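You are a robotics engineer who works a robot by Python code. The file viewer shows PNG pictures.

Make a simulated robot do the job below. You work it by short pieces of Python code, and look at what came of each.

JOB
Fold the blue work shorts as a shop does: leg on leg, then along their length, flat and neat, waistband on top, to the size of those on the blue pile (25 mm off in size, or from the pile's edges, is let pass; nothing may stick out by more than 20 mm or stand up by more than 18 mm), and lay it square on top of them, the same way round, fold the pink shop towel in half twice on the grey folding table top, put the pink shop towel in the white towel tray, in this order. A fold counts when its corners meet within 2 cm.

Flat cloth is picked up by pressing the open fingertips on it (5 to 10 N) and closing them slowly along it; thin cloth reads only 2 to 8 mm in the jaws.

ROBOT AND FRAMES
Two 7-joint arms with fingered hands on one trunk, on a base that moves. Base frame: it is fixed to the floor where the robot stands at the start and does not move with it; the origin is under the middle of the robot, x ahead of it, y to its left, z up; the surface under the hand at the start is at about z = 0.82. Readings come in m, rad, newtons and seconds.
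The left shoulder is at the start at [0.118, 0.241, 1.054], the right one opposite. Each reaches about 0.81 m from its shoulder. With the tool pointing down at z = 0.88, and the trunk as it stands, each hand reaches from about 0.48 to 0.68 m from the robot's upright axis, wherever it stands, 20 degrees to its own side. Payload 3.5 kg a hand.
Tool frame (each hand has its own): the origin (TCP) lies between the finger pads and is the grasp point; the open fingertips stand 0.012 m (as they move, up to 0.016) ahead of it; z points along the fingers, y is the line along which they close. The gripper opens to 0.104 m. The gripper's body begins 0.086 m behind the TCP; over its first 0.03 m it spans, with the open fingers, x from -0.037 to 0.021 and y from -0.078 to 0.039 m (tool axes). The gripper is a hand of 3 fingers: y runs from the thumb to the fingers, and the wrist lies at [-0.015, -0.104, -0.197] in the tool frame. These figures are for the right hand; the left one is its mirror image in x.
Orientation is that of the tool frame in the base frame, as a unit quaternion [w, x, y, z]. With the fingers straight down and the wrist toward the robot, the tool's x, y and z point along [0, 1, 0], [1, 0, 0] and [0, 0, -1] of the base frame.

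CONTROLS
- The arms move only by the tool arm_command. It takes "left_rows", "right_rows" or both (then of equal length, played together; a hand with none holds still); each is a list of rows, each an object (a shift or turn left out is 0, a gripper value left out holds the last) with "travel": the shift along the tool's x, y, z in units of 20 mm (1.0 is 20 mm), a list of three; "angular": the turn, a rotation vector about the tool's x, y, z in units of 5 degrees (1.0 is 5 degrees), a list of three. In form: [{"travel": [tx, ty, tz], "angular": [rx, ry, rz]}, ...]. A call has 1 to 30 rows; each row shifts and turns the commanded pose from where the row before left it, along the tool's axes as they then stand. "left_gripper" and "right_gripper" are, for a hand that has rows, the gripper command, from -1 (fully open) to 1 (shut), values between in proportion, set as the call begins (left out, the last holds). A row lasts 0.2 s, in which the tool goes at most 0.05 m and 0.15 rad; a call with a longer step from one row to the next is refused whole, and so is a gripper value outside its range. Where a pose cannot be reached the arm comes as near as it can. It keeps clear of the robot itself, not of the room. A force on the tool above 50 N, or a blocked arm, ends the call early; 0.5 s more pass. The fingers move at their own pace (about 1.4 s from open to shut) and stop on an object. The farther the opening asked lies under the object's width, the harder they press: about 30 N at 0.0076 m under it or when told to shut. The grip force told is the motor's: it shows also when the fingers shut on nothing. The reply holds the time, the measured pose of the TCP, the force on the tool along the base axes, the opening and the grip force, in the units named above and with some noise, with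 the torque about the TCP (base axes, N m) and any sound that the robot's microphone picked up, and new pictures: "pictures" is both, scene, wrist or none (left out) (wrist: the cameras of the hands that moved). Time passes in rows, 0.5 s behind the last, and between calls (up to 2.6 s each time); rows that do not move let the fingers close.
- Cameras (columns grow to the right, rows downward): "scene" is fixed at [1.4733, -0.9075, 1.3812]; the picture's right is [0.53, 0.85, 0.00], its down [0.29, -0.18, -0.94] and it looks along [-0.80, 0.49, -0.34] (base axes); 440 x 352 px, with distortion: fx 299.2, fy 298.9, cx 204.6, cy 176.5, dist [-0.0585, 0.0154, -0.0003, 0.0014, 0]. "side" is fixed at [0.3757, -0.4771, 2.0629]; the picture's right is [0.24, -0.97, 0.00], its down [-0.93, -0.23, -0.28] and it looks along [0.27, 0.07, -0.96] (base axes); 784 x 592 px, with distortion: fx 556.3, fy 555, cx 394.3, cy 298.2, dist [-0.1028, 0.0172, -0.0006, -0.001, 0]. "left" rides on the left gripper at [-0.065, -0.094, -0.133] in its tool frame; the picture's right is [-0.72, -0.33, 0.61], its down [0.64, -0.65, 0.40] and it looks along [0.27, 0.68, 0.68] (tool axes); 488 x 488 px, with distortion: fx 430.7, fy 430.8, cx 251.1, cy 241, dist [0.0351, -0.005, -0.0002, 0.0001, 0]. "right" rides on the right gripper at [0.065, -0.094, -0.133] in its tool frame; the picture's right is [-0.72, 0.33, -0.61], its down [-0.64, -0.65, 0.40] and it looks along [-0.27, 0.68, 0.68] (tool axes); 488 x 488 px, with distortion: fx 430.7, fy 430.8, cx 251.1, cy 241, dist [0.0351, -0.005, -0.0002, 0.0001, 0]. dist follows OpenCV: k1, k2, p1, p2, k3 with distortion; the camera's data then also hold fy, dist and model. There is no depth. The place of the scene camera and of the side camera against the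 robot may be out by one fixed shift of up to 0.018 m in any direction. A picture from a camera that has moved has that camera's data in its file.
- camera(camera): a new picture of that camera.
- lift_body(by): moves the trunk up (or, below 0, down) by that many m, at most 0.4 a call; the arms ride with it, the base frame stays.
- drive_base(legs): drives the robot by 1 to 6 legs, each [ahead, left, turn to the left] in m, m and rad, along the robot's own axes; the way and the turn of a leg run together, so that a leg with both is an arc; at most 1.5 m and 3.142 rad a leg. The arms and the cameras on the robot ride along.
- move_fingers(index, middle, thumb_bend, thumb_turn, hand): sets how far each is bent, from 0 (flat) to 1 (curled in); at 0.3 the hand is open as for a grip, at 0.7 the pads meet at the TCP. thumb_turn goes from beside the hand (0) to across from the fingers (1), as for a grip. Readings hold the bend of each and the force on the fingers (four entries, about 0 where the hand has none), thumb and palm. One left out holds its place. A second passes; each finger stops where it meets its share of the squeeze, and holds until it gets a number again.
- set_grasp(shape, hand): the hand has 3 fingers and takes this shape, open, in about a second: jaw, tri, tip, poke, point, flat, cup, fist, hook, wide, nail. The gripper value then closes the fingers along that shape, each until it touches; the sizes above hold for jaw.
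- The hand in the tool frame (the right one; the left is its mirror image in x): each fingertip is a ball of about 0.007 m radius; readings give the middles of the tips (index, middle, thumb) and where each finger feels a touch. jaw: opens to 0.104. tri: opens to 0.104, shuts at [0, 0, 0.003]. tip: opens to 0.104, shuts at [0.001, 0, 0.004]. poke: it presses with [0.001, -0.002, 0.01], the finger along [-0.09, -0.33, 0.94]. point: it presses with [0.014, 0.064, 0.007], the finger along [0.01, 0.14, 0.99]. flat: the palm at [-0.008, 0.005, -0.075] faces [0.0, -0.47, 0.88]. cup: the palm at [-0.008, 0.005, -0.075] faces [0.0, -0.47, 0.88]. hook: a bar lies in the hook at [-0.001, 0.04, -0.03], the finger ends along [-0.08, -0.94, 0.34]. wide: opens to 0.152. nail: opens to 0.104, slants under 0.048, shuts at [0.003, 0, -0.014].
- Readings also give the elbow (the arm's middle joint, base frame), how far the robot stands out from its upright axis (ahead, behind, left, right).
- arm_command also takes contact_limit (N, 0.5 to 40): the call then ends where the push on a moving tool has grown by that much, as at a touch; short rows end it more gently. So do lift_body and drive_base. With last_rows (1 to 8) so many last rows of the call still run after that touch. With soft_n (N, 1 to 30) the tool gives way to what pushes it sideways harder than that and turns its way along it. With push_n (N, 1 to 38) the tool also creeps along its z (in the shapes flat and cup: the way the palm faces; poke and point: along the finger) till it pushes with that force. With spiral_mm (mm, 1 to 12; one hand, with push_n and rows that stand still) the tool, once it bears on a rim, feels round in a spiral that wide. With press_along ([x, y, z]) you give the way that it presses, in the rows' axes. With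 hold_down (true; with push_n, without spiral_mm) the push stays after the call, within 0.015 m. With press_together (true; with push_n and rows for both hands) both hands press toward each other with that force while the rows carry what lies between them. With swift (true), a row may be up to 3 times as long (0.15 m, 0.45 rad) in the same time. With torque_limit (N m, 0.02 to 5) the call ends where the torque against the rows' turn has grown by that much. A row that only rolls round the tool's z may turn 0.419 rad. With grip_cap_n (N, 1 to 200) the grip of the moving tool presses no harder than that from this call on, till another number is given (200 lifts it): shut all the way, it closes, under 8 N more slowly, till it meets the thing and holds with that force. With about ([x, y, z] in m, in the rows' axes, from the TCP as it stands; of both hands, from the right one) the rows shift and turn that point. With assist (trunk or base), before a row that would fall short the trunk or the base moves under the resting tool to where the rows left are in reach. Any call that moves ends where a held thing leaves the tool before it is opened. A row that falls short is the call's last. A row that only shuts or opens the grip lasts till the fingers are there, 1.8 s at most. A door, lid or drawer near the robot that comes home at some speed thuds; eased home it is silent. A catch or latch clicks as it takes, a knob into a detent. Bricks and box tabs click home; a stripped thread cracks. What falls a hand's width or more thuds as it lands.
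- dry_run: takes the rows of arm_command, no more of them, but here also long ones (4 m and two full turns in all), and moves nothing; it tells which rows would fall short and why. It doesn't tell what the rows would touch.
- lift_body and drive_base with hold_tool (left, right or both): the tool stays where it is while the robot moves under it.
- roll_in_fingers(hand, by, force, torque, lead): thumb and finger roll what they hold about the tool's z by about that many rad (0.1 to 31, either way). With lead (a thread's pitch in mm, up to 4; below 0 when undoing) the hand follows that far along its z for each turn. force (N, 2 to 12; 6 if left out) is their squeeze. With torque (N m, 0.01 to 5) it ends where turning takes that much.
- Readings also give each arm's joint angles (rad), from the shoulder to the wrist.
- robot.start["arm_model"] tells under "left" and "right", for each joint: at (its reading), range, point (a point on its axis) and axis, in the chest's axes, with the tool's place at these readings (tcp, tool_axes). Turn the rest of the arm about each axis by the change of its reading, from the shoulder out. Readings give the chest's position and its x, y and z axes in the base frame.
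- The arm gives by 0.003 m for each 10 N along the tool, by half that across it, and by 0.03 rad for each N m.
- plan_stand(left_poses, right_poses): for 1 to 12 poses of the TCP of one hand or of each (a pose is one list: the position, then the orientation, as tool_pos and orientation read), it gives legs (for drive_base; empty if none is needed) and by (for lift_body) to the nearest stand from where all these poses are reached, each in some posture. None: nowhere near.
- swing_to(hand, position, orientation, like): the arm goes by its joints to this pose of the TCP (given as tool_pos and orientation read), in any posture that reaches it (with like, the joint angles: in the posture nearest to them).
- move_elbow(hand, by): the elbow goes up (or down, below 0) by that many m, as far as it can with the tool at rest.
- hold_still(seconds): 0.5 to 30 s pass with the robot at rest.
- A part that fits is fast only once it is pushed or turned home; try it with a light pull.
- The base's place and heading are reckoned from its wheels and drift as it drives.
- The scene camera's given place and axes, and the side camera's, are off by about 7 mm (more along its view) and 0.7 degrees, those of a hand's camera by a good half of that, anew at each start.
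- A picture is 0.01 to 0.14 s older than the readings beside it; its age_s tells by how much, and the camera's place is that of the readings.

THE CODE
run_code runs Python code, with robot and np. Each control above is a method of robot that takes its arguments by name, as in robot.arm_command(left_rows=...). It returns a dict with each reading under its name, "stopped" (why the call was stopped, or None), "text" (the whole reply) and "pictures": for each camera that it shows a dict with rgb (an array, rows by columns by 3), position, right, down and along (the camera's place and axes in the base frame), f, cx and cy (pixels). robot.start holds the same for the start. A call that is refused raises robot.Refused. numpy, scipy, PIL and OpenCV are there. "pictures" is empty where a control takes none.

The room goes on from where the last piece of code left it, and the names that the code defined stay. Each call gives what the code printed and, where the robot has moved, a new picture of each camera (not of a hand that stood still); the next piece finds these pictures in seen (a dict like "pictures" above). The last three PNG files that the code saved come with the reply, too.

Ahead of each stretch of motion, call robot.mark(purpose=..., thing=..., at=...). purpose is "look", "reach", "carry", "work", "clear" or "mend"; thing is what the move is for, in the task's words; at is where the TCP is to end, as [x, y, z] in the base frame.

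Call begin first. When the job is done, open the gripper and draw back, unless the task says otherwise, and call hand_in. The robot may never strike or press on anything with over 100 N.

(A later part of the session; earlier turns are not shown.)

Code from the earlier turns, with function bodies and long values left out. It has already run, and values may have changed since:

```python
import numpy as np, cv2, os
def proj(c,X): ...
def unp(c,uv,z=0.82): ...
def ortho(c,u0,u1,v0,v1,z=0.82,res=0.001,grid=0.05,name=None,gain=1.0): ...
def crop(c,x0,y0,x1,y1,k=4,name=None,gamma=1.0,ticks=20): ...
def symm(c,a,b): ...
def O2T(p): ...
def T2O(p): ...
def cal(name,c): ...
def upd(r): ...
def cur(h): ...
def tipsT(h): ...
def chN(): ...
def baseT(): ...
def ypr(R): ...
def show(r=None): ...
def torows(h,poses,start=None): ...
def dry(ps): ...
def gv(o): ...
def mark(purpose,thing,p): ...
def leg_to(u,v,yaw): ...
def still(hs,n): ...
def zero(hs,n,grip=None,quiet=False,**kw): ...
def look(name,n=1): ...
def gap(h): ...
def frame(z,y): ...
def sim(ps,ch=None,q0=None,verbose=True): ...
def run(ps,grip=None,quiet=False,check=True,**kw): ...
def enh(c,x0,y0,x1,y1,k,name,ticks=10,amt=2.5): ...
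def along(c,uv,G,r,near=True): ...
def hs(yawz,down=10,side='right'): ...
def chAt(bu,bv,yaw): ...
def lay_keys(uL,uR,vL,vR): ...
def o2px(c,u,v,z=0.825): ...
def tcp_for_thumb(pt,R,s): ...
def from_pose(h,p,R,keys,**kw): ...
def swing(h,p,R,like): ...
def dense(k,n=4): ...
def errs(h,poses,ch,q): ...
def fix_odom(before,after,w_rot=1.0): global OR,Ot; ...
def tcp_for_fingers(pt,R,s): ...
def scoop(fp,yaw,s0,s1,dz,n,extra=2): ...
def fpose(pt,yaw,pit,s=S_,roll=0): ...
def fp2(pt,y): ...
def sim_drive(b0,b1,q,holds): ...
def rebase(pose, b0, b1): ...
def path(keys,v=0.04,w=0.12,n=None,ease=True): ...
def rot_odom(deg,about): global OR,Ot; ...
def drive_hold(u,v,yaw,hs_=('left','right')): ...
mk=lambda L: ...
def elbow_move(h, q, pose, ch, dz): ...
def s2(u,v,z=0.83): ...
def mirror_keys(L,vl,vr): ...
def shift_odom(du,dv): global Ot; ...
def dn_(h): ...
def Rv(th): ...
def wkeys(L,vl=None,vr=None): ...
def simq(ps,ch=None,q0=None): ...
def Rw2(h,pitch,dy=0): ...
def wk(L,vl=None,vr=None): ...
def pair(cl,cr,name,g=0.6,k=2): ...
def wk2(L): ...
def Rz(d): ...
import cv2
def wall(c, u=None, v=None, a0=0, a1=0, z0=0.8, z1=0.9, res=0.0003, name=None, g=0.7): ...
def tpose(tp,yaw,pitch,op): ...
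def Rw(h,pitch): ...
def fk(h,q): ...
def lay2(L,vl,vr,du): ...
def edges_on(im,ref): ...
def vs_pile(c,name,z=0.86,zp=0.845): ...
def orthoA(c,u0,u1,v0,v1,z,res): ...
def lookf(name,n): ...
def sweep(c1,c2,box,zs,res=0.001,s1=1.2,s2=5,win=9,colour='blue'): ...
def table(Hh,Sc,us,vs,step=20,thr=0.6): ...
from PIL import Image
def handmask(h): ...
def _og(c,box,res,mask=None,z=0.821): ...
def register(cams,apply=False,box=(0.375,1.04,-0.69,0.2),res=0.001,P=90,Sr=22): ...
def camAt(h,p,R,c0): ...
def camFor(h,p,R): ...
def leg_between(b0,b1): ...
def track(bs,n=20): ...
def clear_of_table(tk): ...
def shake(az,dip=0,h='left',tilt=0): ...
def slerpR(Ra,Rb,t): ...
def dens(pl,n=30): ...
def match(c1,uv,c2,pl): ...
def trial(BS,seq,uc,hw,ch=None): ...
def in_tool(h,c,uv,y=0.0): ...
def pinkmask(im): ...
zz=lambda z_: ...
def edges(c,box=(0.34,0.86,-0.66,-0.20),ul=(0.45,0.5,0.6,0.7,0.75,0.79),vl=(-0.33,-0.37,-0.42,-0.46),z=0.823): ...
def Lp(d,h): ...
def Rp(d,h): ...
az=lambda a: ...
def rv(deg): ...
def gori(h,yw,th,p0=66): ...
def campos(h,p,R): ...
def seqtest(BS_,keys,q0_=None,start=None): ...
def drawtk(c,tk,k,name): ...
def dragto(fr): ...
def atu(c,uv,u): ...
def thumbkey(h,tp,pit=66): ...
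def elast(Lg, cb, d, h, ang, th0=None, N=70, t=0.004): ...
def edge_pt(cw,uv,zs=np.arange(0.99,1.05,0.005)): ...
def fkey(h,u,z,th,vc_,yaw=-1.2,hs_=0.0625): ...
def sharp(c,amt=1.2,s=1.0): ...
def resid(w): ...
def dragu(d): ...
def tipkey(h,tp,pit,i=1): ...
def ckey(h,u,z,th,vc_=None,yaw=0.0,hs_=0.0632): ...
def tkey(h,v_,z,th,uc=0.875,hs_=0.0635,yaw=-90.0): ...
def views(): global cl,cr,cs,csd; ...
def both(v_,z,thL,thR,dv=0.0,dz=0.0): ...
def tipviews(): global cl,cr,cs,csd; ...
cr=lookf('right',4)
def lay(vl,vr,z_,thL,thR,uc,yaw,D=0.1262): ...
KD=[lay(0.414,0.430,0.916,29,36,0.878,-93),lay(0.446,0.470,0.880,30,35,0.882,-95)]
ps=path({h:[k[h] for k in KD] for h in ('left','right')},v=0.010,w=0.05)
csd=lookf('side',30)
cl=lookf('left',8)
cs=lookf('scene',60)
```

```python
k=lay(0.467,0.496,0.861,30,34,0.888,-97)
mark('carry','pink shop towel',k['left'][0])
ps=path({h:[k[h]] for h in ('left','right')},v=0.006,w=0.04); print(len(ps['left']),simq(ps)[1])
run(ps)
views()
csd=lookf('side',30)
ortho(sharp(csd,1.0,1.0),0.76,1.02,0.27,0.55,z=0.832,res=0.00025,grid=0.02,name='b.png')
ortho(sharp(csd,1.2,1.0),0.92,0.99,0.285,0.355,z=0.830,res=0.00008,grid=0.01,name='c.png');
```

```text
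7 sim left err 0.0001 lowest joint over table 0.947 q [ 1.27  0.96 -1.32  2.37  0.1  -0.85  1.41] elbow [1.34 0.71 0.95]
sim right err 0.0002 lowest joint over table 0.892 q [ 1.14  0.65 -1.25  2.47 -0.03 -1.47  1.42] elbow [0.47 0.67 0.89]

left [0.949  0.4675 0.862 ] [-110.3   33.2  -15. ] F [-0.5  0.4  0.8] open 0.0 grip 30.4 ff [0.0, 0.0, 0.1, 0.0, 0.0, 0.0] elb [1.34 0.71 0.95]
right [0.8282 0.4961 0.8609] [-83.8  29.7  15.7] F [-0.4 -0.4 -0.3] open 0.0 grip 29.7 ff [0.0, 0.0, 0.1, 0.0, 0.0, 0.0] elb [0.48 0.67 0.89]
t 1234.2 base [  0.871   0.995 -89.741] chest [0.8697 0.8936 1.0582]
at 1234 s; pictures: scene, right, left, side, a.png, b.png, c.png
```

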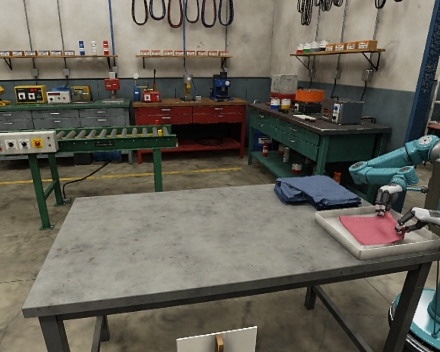

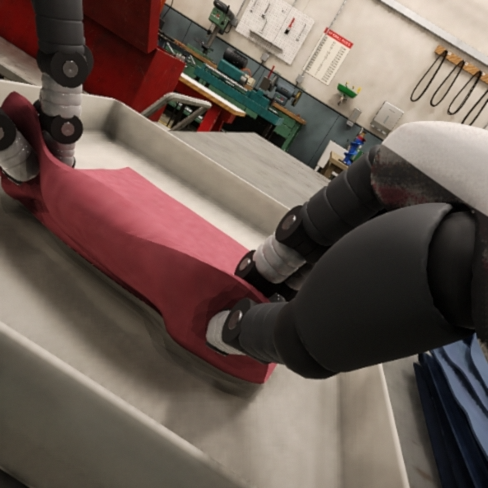

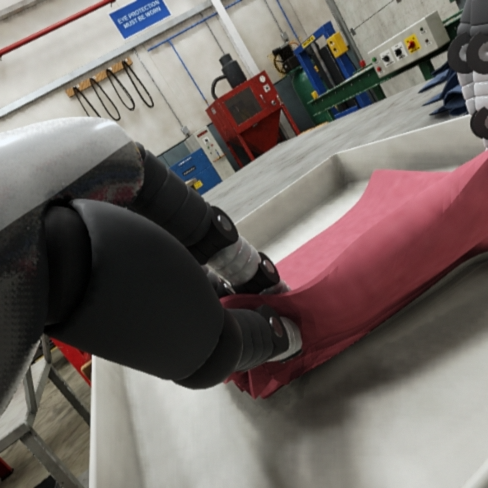

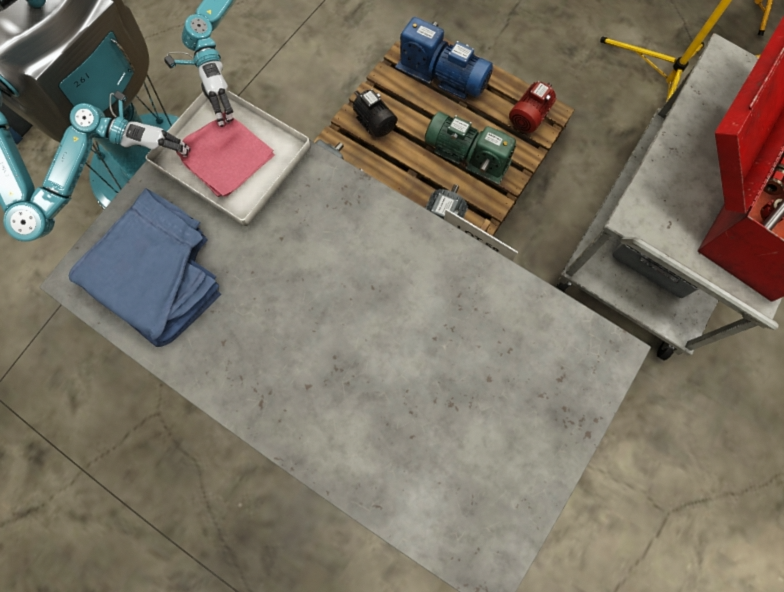

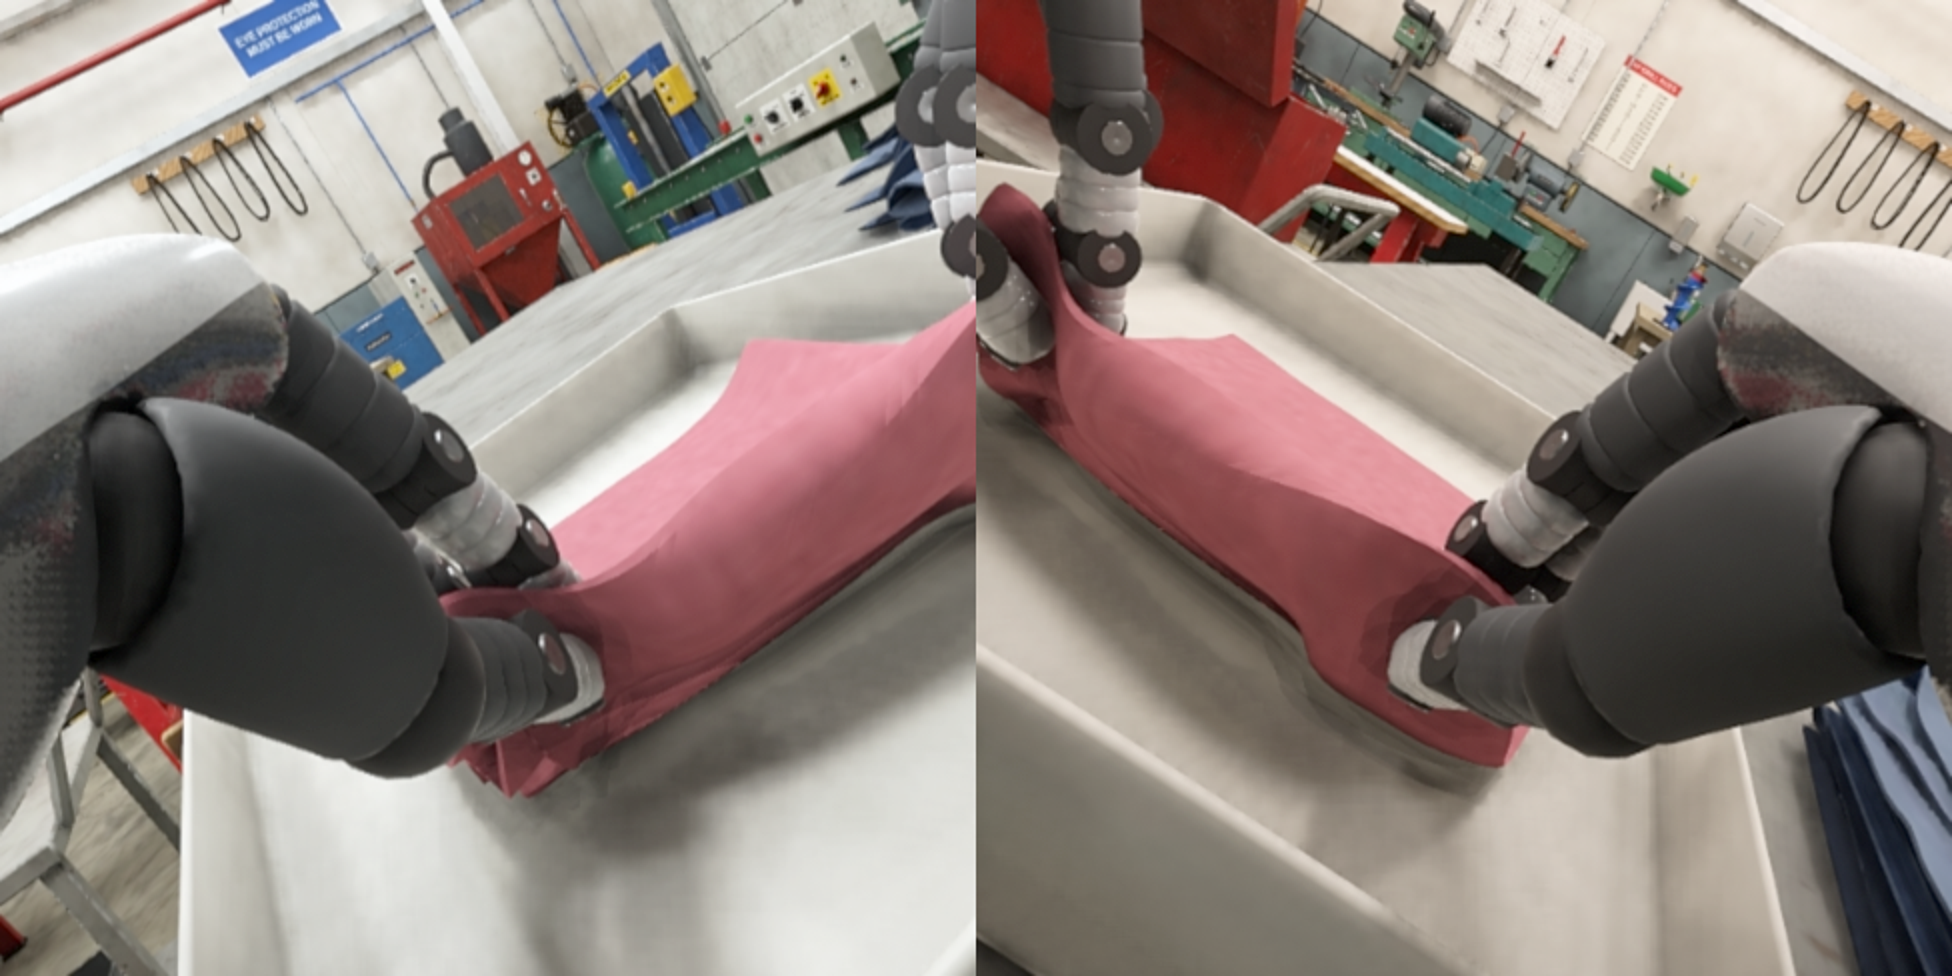

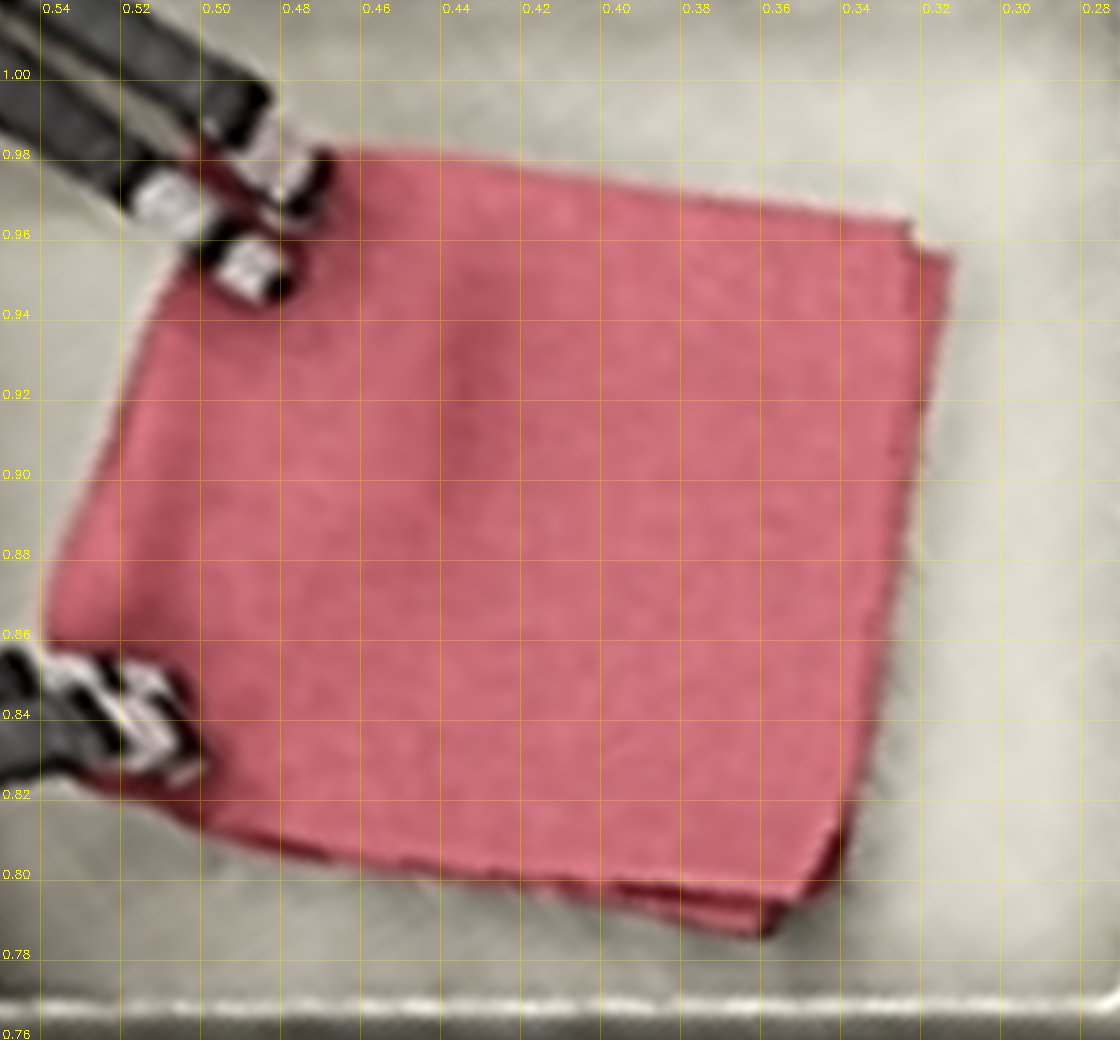

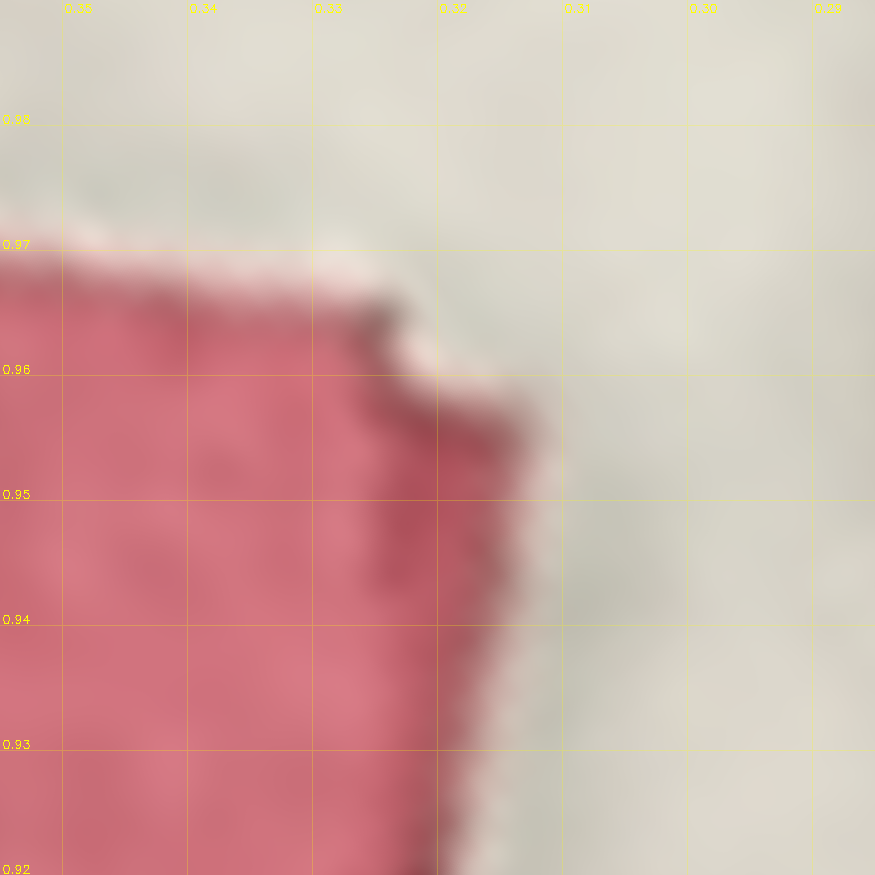

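```python
cl=lookf('left',10); cs=lookf('scene',60)
crop(sharp(cl,0.6),215,280,420,415,k=8,name='b.png',ticks=10,gamma=0.5)
wall(sharp(cs,1.0,1.0),u=0.972,a0=0.29,a1=0.51,z0=0.81,z1=0.89,res=0.00015,name='a.png',g=0.55)
cr=lookf('right',10)
crop(sharp(cr,0.6),0,140,290,400,k=5,name='c.png',ticks=20,gamma=0.5)
for nm,uv in (('k1',(245,391)),('k2',(256,398)),('k3',(264,398)),('k4',(285,385)),('k5',(370,332))):
    print(nm,[unp(cl,np.array([uv],float),z_)[0].round(4).tolist() for z_ in (0.826,0.832,0.84)])
```

```text
k1 [[0.9726, 0.4372, 0.826], [0.9731, 0.4482, 0.832], [0.9738, 0.4628, 0.84]]
k2 [[0.971, 0.4481, 0.826], [0.9716, 0.4584, 0.832], [0.9724, 0.4722, 0.84]]
k3 [[0.9685, 0.4524, 0.826], [0.9693, 0.4624, 0.832], [0.9703, 0.4759, 0.84]]
k4 [[0.9583, 0.4554, 0.826], [0.9597, 0.4653, 0.832], [0.9615, 0.4785, 0.84]]
k5 [[0.917, 0.4672, 0.826], [0.9208, 0.4764, 0.832], [0.9259, 0.4886, 0.84]]
at 1234 s; pictures: b.png, a.png, c.png
```

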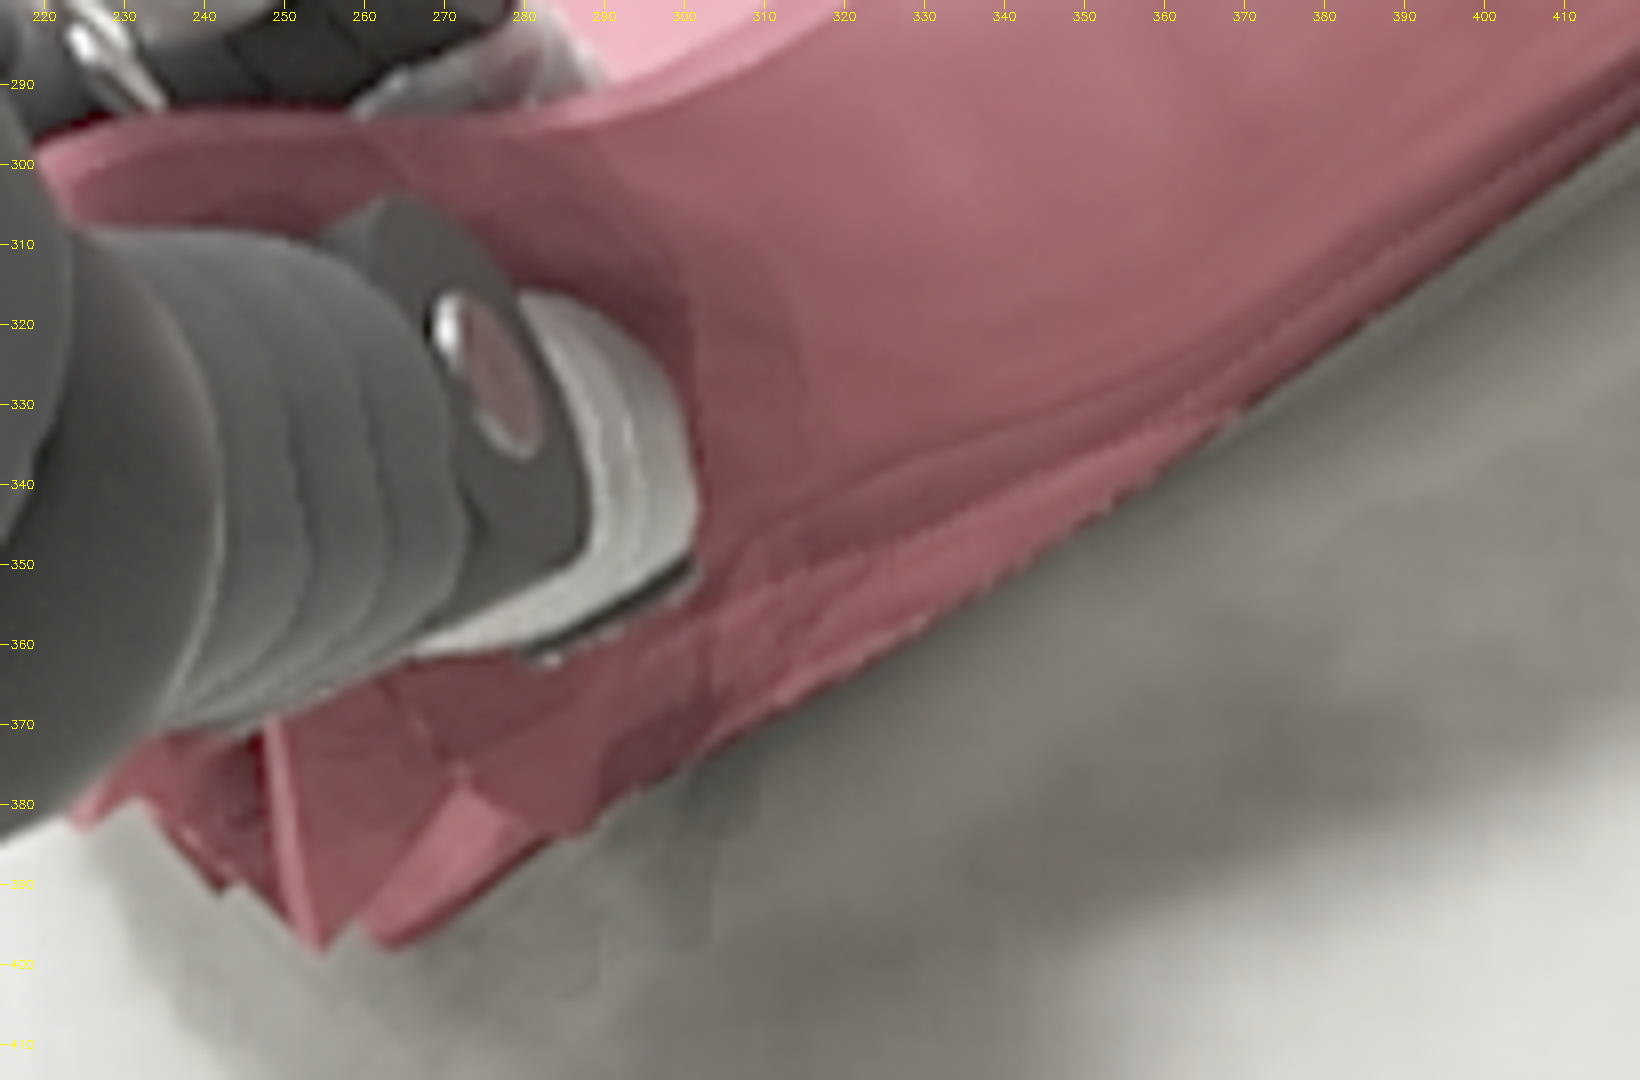

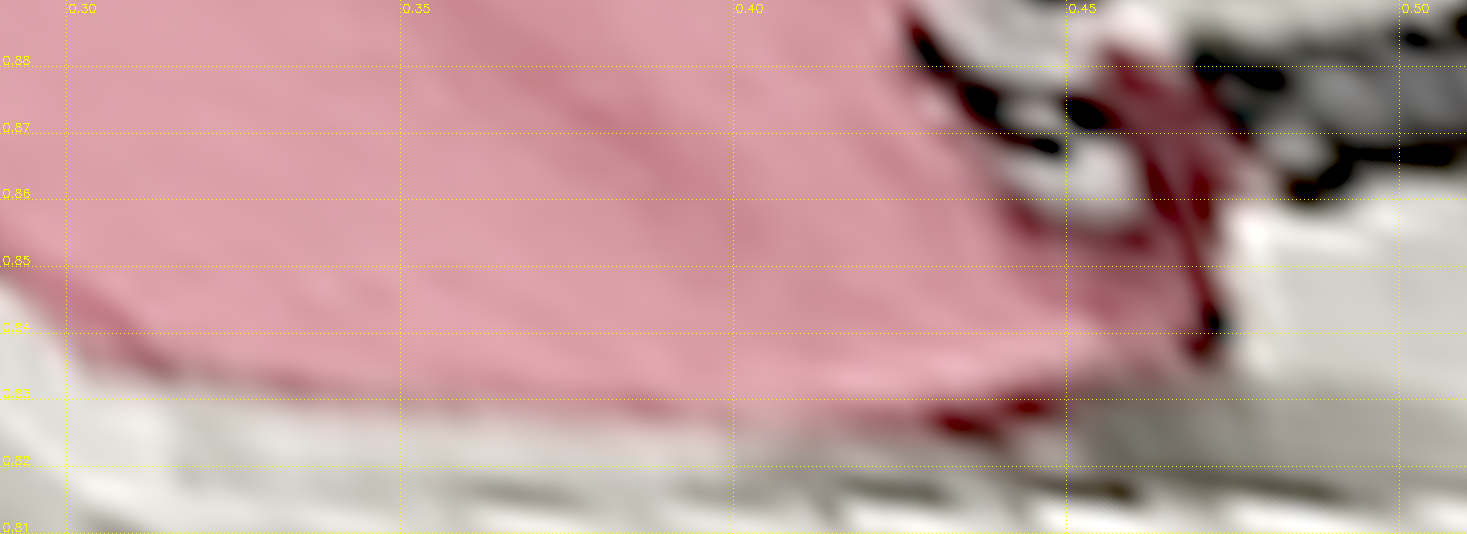

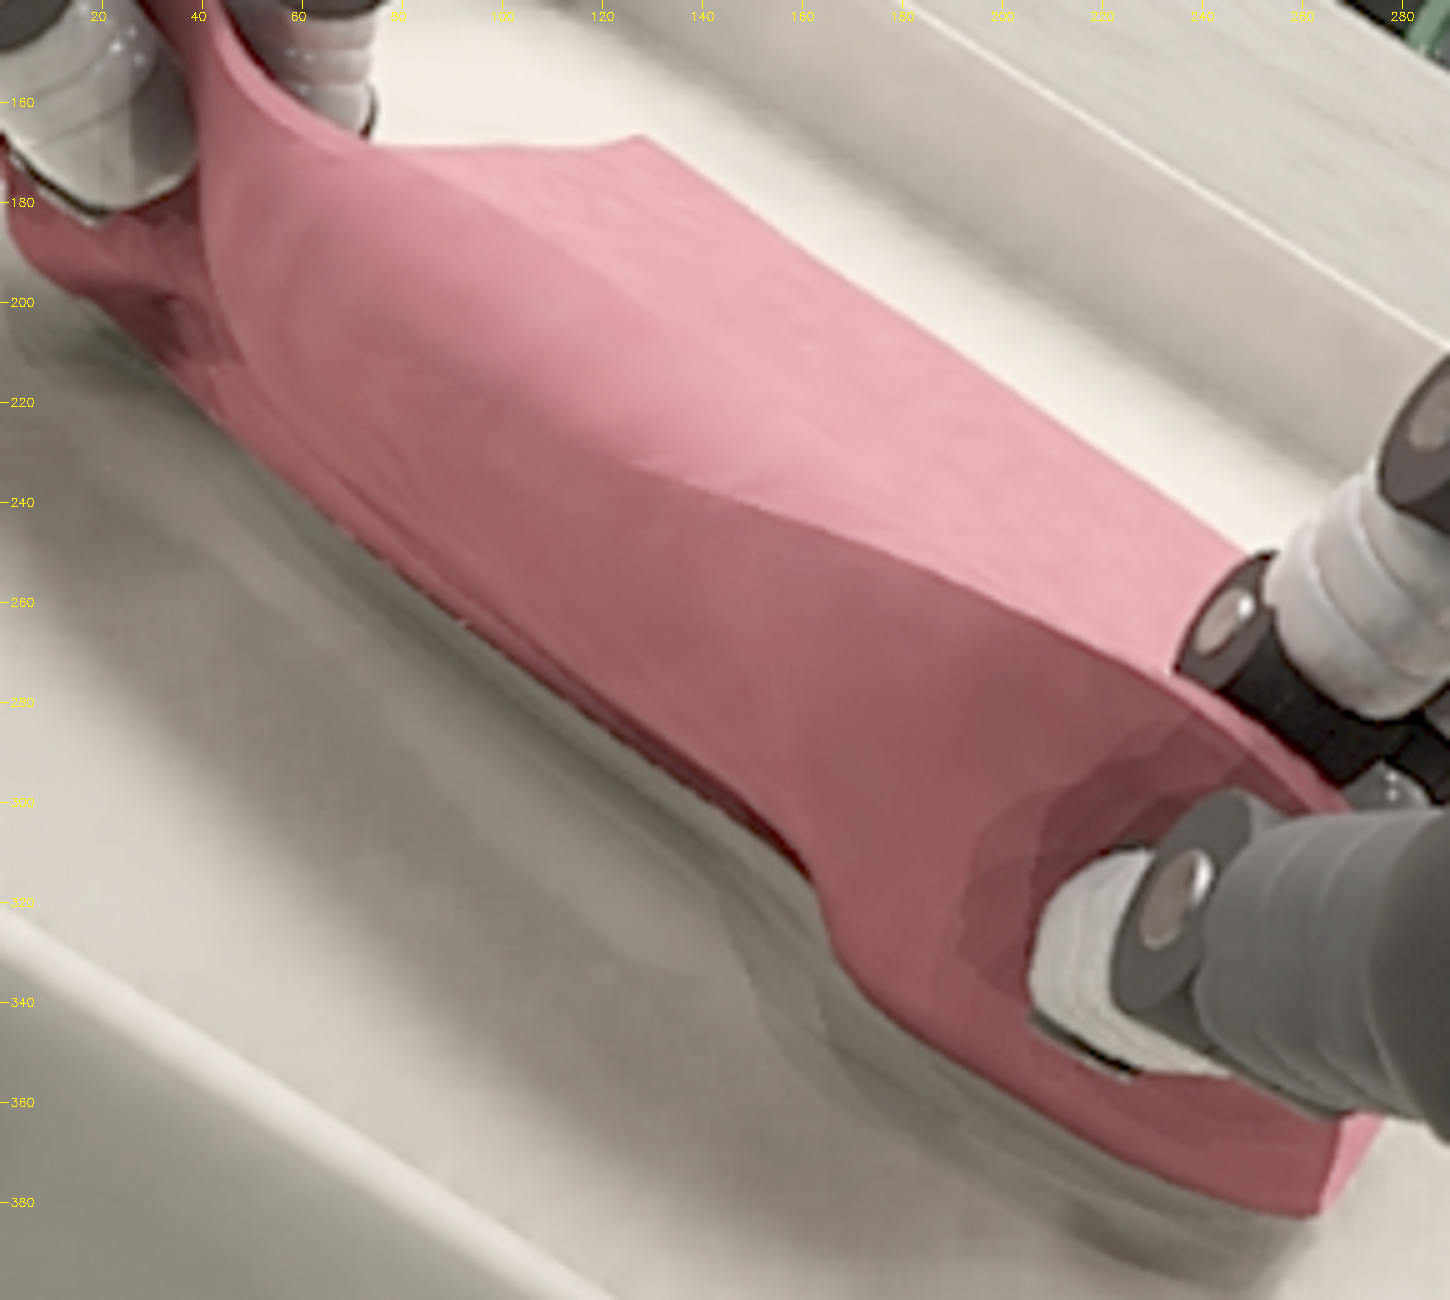

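```python
cs=lookf('scene',150); csd=lookf('side',80)
im=cs['rgb'].astype(float)
print(im.dtype, im.max())
np.set_printoptions(linewidth=220,precision=0,suppress=True)
print('G');print(im[238:249,356:382,1])
print('R-G');print(im[238:249,356:382,0]-im[238:249,356:382,1])
np.set_printoptions(linewidth=160,precision=4,suppress=True)
pts={'B':[0.9575,0.312,0.827],'A':[0.9655,0.322,0.830],'A35':[0.969,0.35,0.830],'A40':[0.974,0.40,0.830],'C326':[0.967,0.326,0.8265],'C34':[0.967,0.34,0.8265]}
for k_,p_ in pts.items(): print(k_,proj(cs,np.array([p_]))[0].round(2))
crop(sharp(cs,1.0,1.0),350,232,390,252,k=40,name='a.png',gamma=1.0,ticks=5)
o=ortho(csd,0.90,0.99,0.29,0.40,z=0.83,res=0.0001,grid=0,name=None)
g=o.astype(float).sum(2); g=(g-np.median(g[200:800,100:600]))*5+128
g=np.clip(g,0,255).astype(np.uint8); g=cv2.cvtColor(g,cv2.COLOR_GRAY2RGB)
for v_ in np.arange(0.30,0.40,0.01):
    xx=int((0.40-v_)/0.0001); g[::6,xx]=(255,255,0); cv2.putText(g,'%.2f'%v_,(xx+2,12),0,0.4,(255,0,0),1)
for u_ in np.arange(0.91,0.99,0.01):
    yy=int((0.99-u_)/0.0001); g[yy,::6]=(255,255,0); cv2.putText(g,'%.2f'%u_,(2,yy-2),0,0.4,(255,0,0),1)
Image.fromarray(g).save('b.png')
```

```text
float64 255.0
G
[[ 97.  99. 106. 107. 110. 111. 111. 112. 113. 113. 112. 113. 112. 111. 110. 111. 113. 114. 114. 113. 113. 113. 111. 108. 108. 107.]
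 [111.  95. 101. 109. 112. 112. 111. 110. 112. 114. 113. 111. 111. 112. 113. 112. 115. 116. 112. 109. 110. 111. 111. 111. 108. 109.]
 [143. 101.  95. 101. 108. 109. 109. 111. 110. 109. 112. 113. 110. 111. 117. 111. 108. 114. 116. 114. 112. 109. 107. 109. 110. 110.]
 [173. 115.  94.  91.  91. 100. 111. 110. 112. 114. 114. 112. 112. 108. 109. 112. 112. 115. 115. 115. 116. 115. 111. 108. 108. 112.]
 [182. 177. 134. 103.  89.  83.  92. 109. 112. 112. 113. 114. 112. 111. 112. 110. 111. 113. 111. 112. 112. 114. 115. 112. 109. 108.]
 [183. 186. 169. 132. 105.  95.  82.  96. 105. 109. 115. 112. 110. 113. 116. 117. 116. 112. 108. 109. 107. 110. 110. 107. 105.  99.]
 [188. 194. 183. 172. 126. 111.  98.  89. 106. 107. 112. 106. 100. 109. 113. 119. 117. 122. 121. 133. 136. 136. 134. 137. 145. 147.]
 [194. 199. 192. 194. 170. 163. 159. 149. 150. 150. 152. 153. 150. 155. 154. 159. 158. 160. 163. 170. 168. 164. 165. 164. 167. 171.]
 [202. 200. 199. 199. 199. 202. 202. 181. 166. 171. 182. 190. 185. 182. 176. 176. 173. 168. 170. 169. 165. 159. 161. 160. 161. 159.]
 [188. 207. 202. 202. 203. 206. 205. 183. 174. 171. 178. 186. 179. 175. 166. 167. 162. 151. 139. 132. 134. 139. 152. 163. 160. 178.]
 [171. 186. 208. 205. 205. 206. 204. 176. 178. 174. 179. 183. 177. 174. 171. 172. 175. 163. 182. 195. 198. 197. 185. 175. 166. 160.]]
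R-G
[[72. 81. 84. 85. 84. 85. 85. 85. 85. 85. 85. 85. 84. 84. 84. 84. 85. 85. 84. 85. 85. 86. 86. 85. 85. 85.]
 [58. 74. 82. 85. 85. 85. 86. 86. 85. 85. 85. 85. 84. 85. 83. 84. 85. 85. 85. 84. 85. 86. 86. 86. 86. 85.]
 [40. 60. 75. 82. 85. 85. 86. 85. 86. 85. 85. 85. 85. 85. 84. 84. 84. 85. 85. 85. 85. 86. 86. 85. 85. 85.]
 [22. 42. 61. 75. 82. 84. 84. 84. 85. 84. 84. 85. 85. 84. 84. 83. 84. 85. 85. 85. 85. 85. 85. 85. 85. 84.]
 [12. 24. 44. 63. 75. 80. 81. 81. 82. 82. 83. 83. 83. 83. 82. 82. 81. 82. 82. 81. 81. 82. 82. 81. 81. 80.]
 [ 5. 12. 26. 45. 61. 69. 71. 70. 70. 72. 73. 75. 75. 76. 74. 73. 71. 71. 70. 68. 68. 68. 67. 67. 65. 63.]
 [ 4.  6. 13. 27. 41. 49. 50. 49. 48. 49. 52. 54. 56. 57. 55. 53. 51. 48. 46. 44. 43. 43. 42. 41. 39. 37.]
 [ 3.  4.  7. 13. 21. 25. 26. 25. 24. 24. 26. 28. 30. 31. 31. 29. 27. 24. 22. 20. 20. 20. 19. 19. 18. 16.]
 [ 3.  3.  4.  7.  8. 11. 10. 10. 10. 10. 10. 11. 12. 13. 13. 12. 12. 10. 10.  9.  9.  9.  9.  9.  8.  8.]
 [ 3.  3.  4.  5.  5.  5.  6.  6.  5.  5.  6.  5.  6.  7.  7.  7.  6.  7.  7.  7.  7.  7.  6.  7.  6.  6.]
 [ 3.  3.  3.  4.  4.  4.  5.  5.  5.  4.  4.  4.  5.  5.  5.  6.  5.  6.  6.  6.  6.  5.  5.  6.  6.  6.]]
B [359.11 243.68]
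A [363.42 243.86]
A35 [371.28 243.46]
A40 [384.9  242.56]
C326 [364.54 244.85]
C34 [368.12 244.37]
at 1234 s; pictures: a.png, b.png
```

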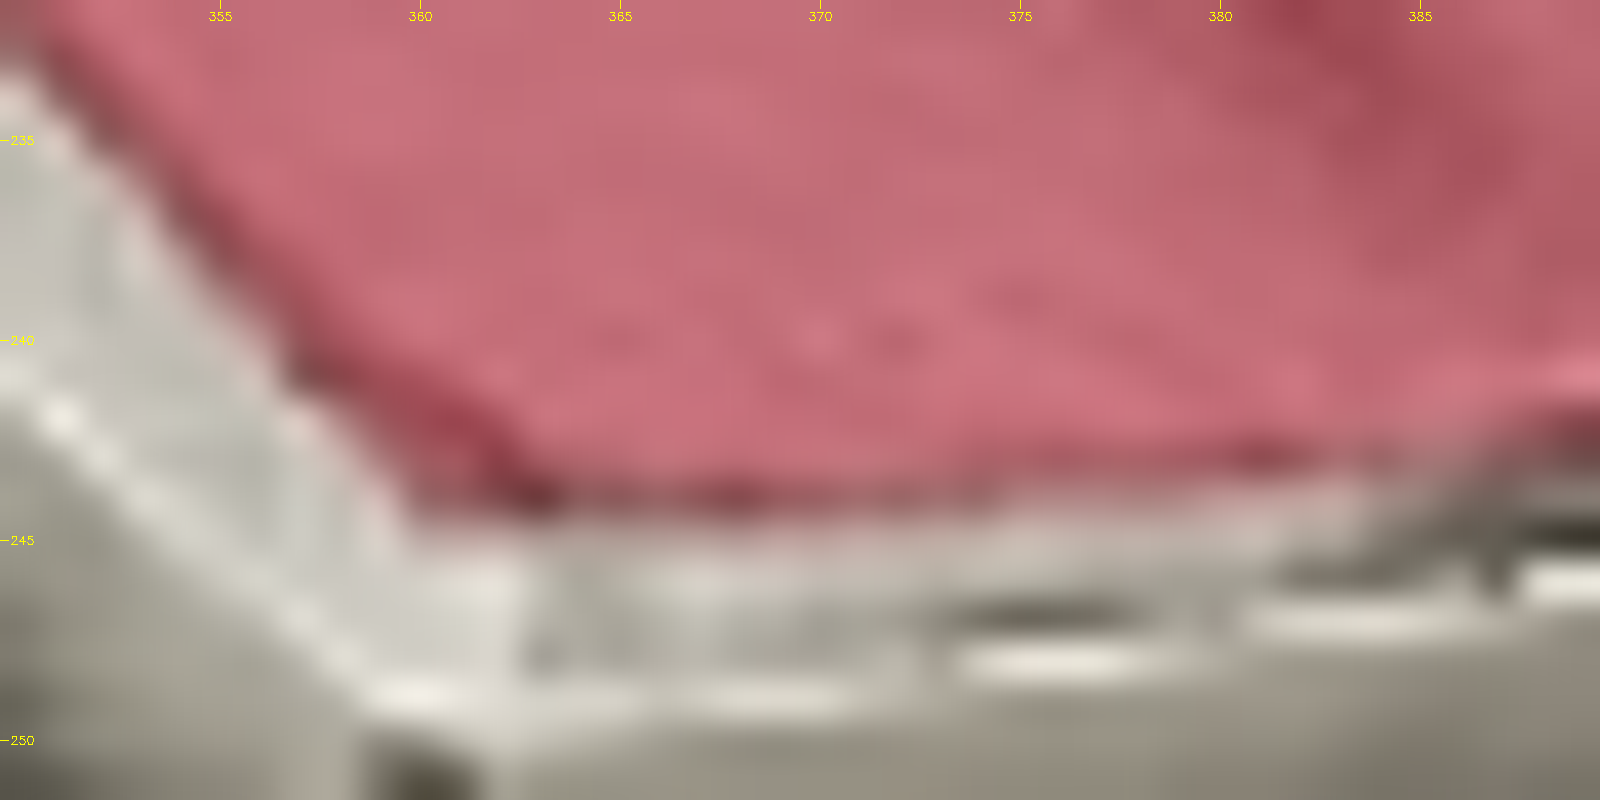

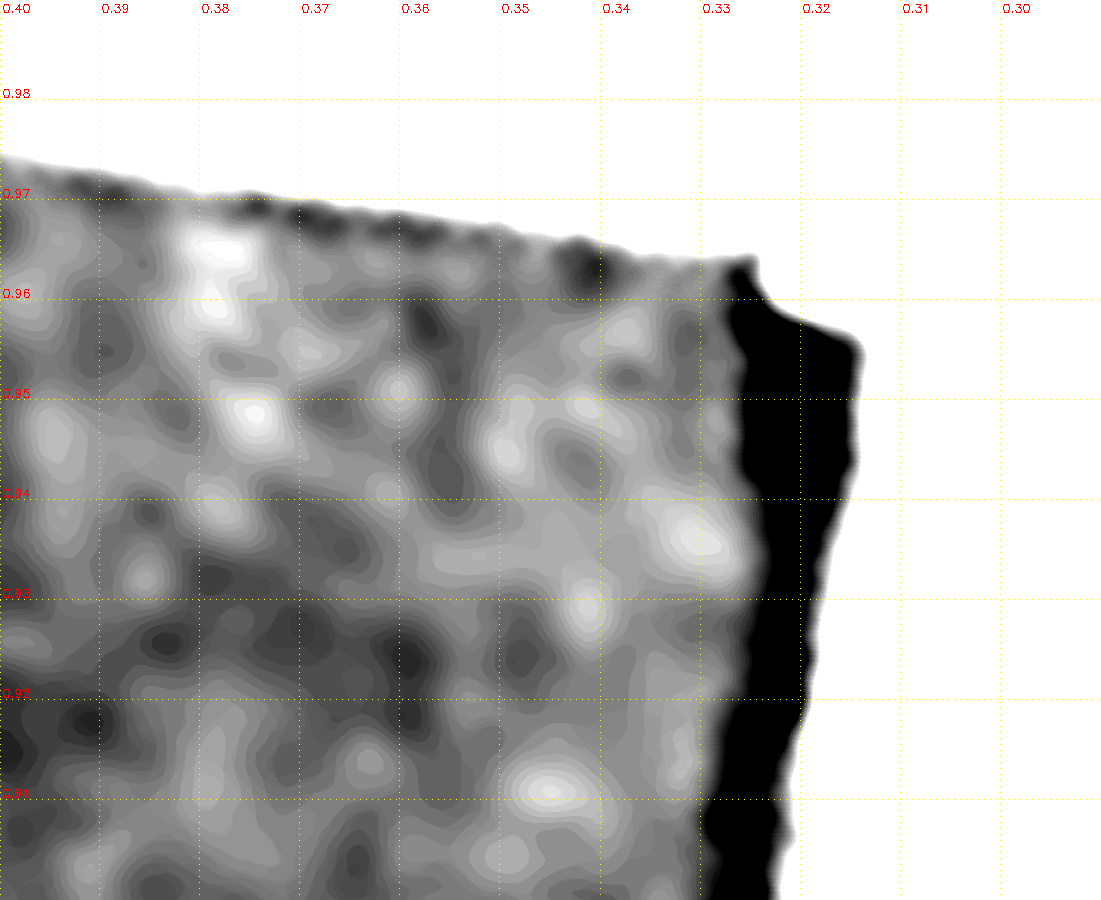

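```python
L_=tkey('left',0.489,0.843,31,yaw=-94); R_=tkey('right',0.502,0.855,36,yaw=-94)
k={'left':(np.array([0.949,0.489,0.843]),L_[1]),'right':(np.array([0.8245,0.502,0.855]),R_[1])}
mark('carry','pink shop towel',k['left'][0])
ps=path({h:[k[h]] for h in ('left','right')},v=0.005,w=0.04); print(len(ps['left']),simq(ps)[1])
run(ps,contact_limit=5)
views()
csd=lookf('side',40)
ortho(sharp(csd,1.0,1.0),0.76,1.02,0.27,0.55,z=0.832,res=0.00025,grid=0.02,name='b.png')
ortho(sharp(csd,1.2,1.0),0.925,0.995,0.295,0.365,z=0.830,res=0.00008,grid=0.01,name='c.png');
```

```text
7 sim left err 0.0001 lowest joint over table 0.929 q [ 1.18  0.95 -1.33  2.44 -0.01 -0.97  1.46] elbow [1.34 0.72 0.94]
sim right err 0.0 lowest joint over table 0.893 q [ 1.15  0.7  -1.24  2.48  0.04 -1.4   1.42] elbow [0.46 0.68 0.9 ]

left [0.949  0.487  0.8434] [-108.2   32.8  -14.7] F [-0.3 -0.7  3.9] open 0.0 grip 30.0 ff [0.0, 0.0, 0.0, 0.0, 0.1, 0.1] elb [1.34 0.72 0.94]
right [0.8237 0.5016 0.8546] [-81.1  28.2  16.1] F [ 1.6 -0.7 -0.3] open 0.0 grip 30.4 ff [0.0, 0.0, 0.0, 0.0, 0.0, 0.0] elb [0.46 0.68 0.9 ]
t 1236.0 base [  0.871   0.995 -89.741] chest [0.8697 0.8935 1.0587]
at 1236 s; pictures: scene, right, left, side, a.png, b.png, c.png
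```

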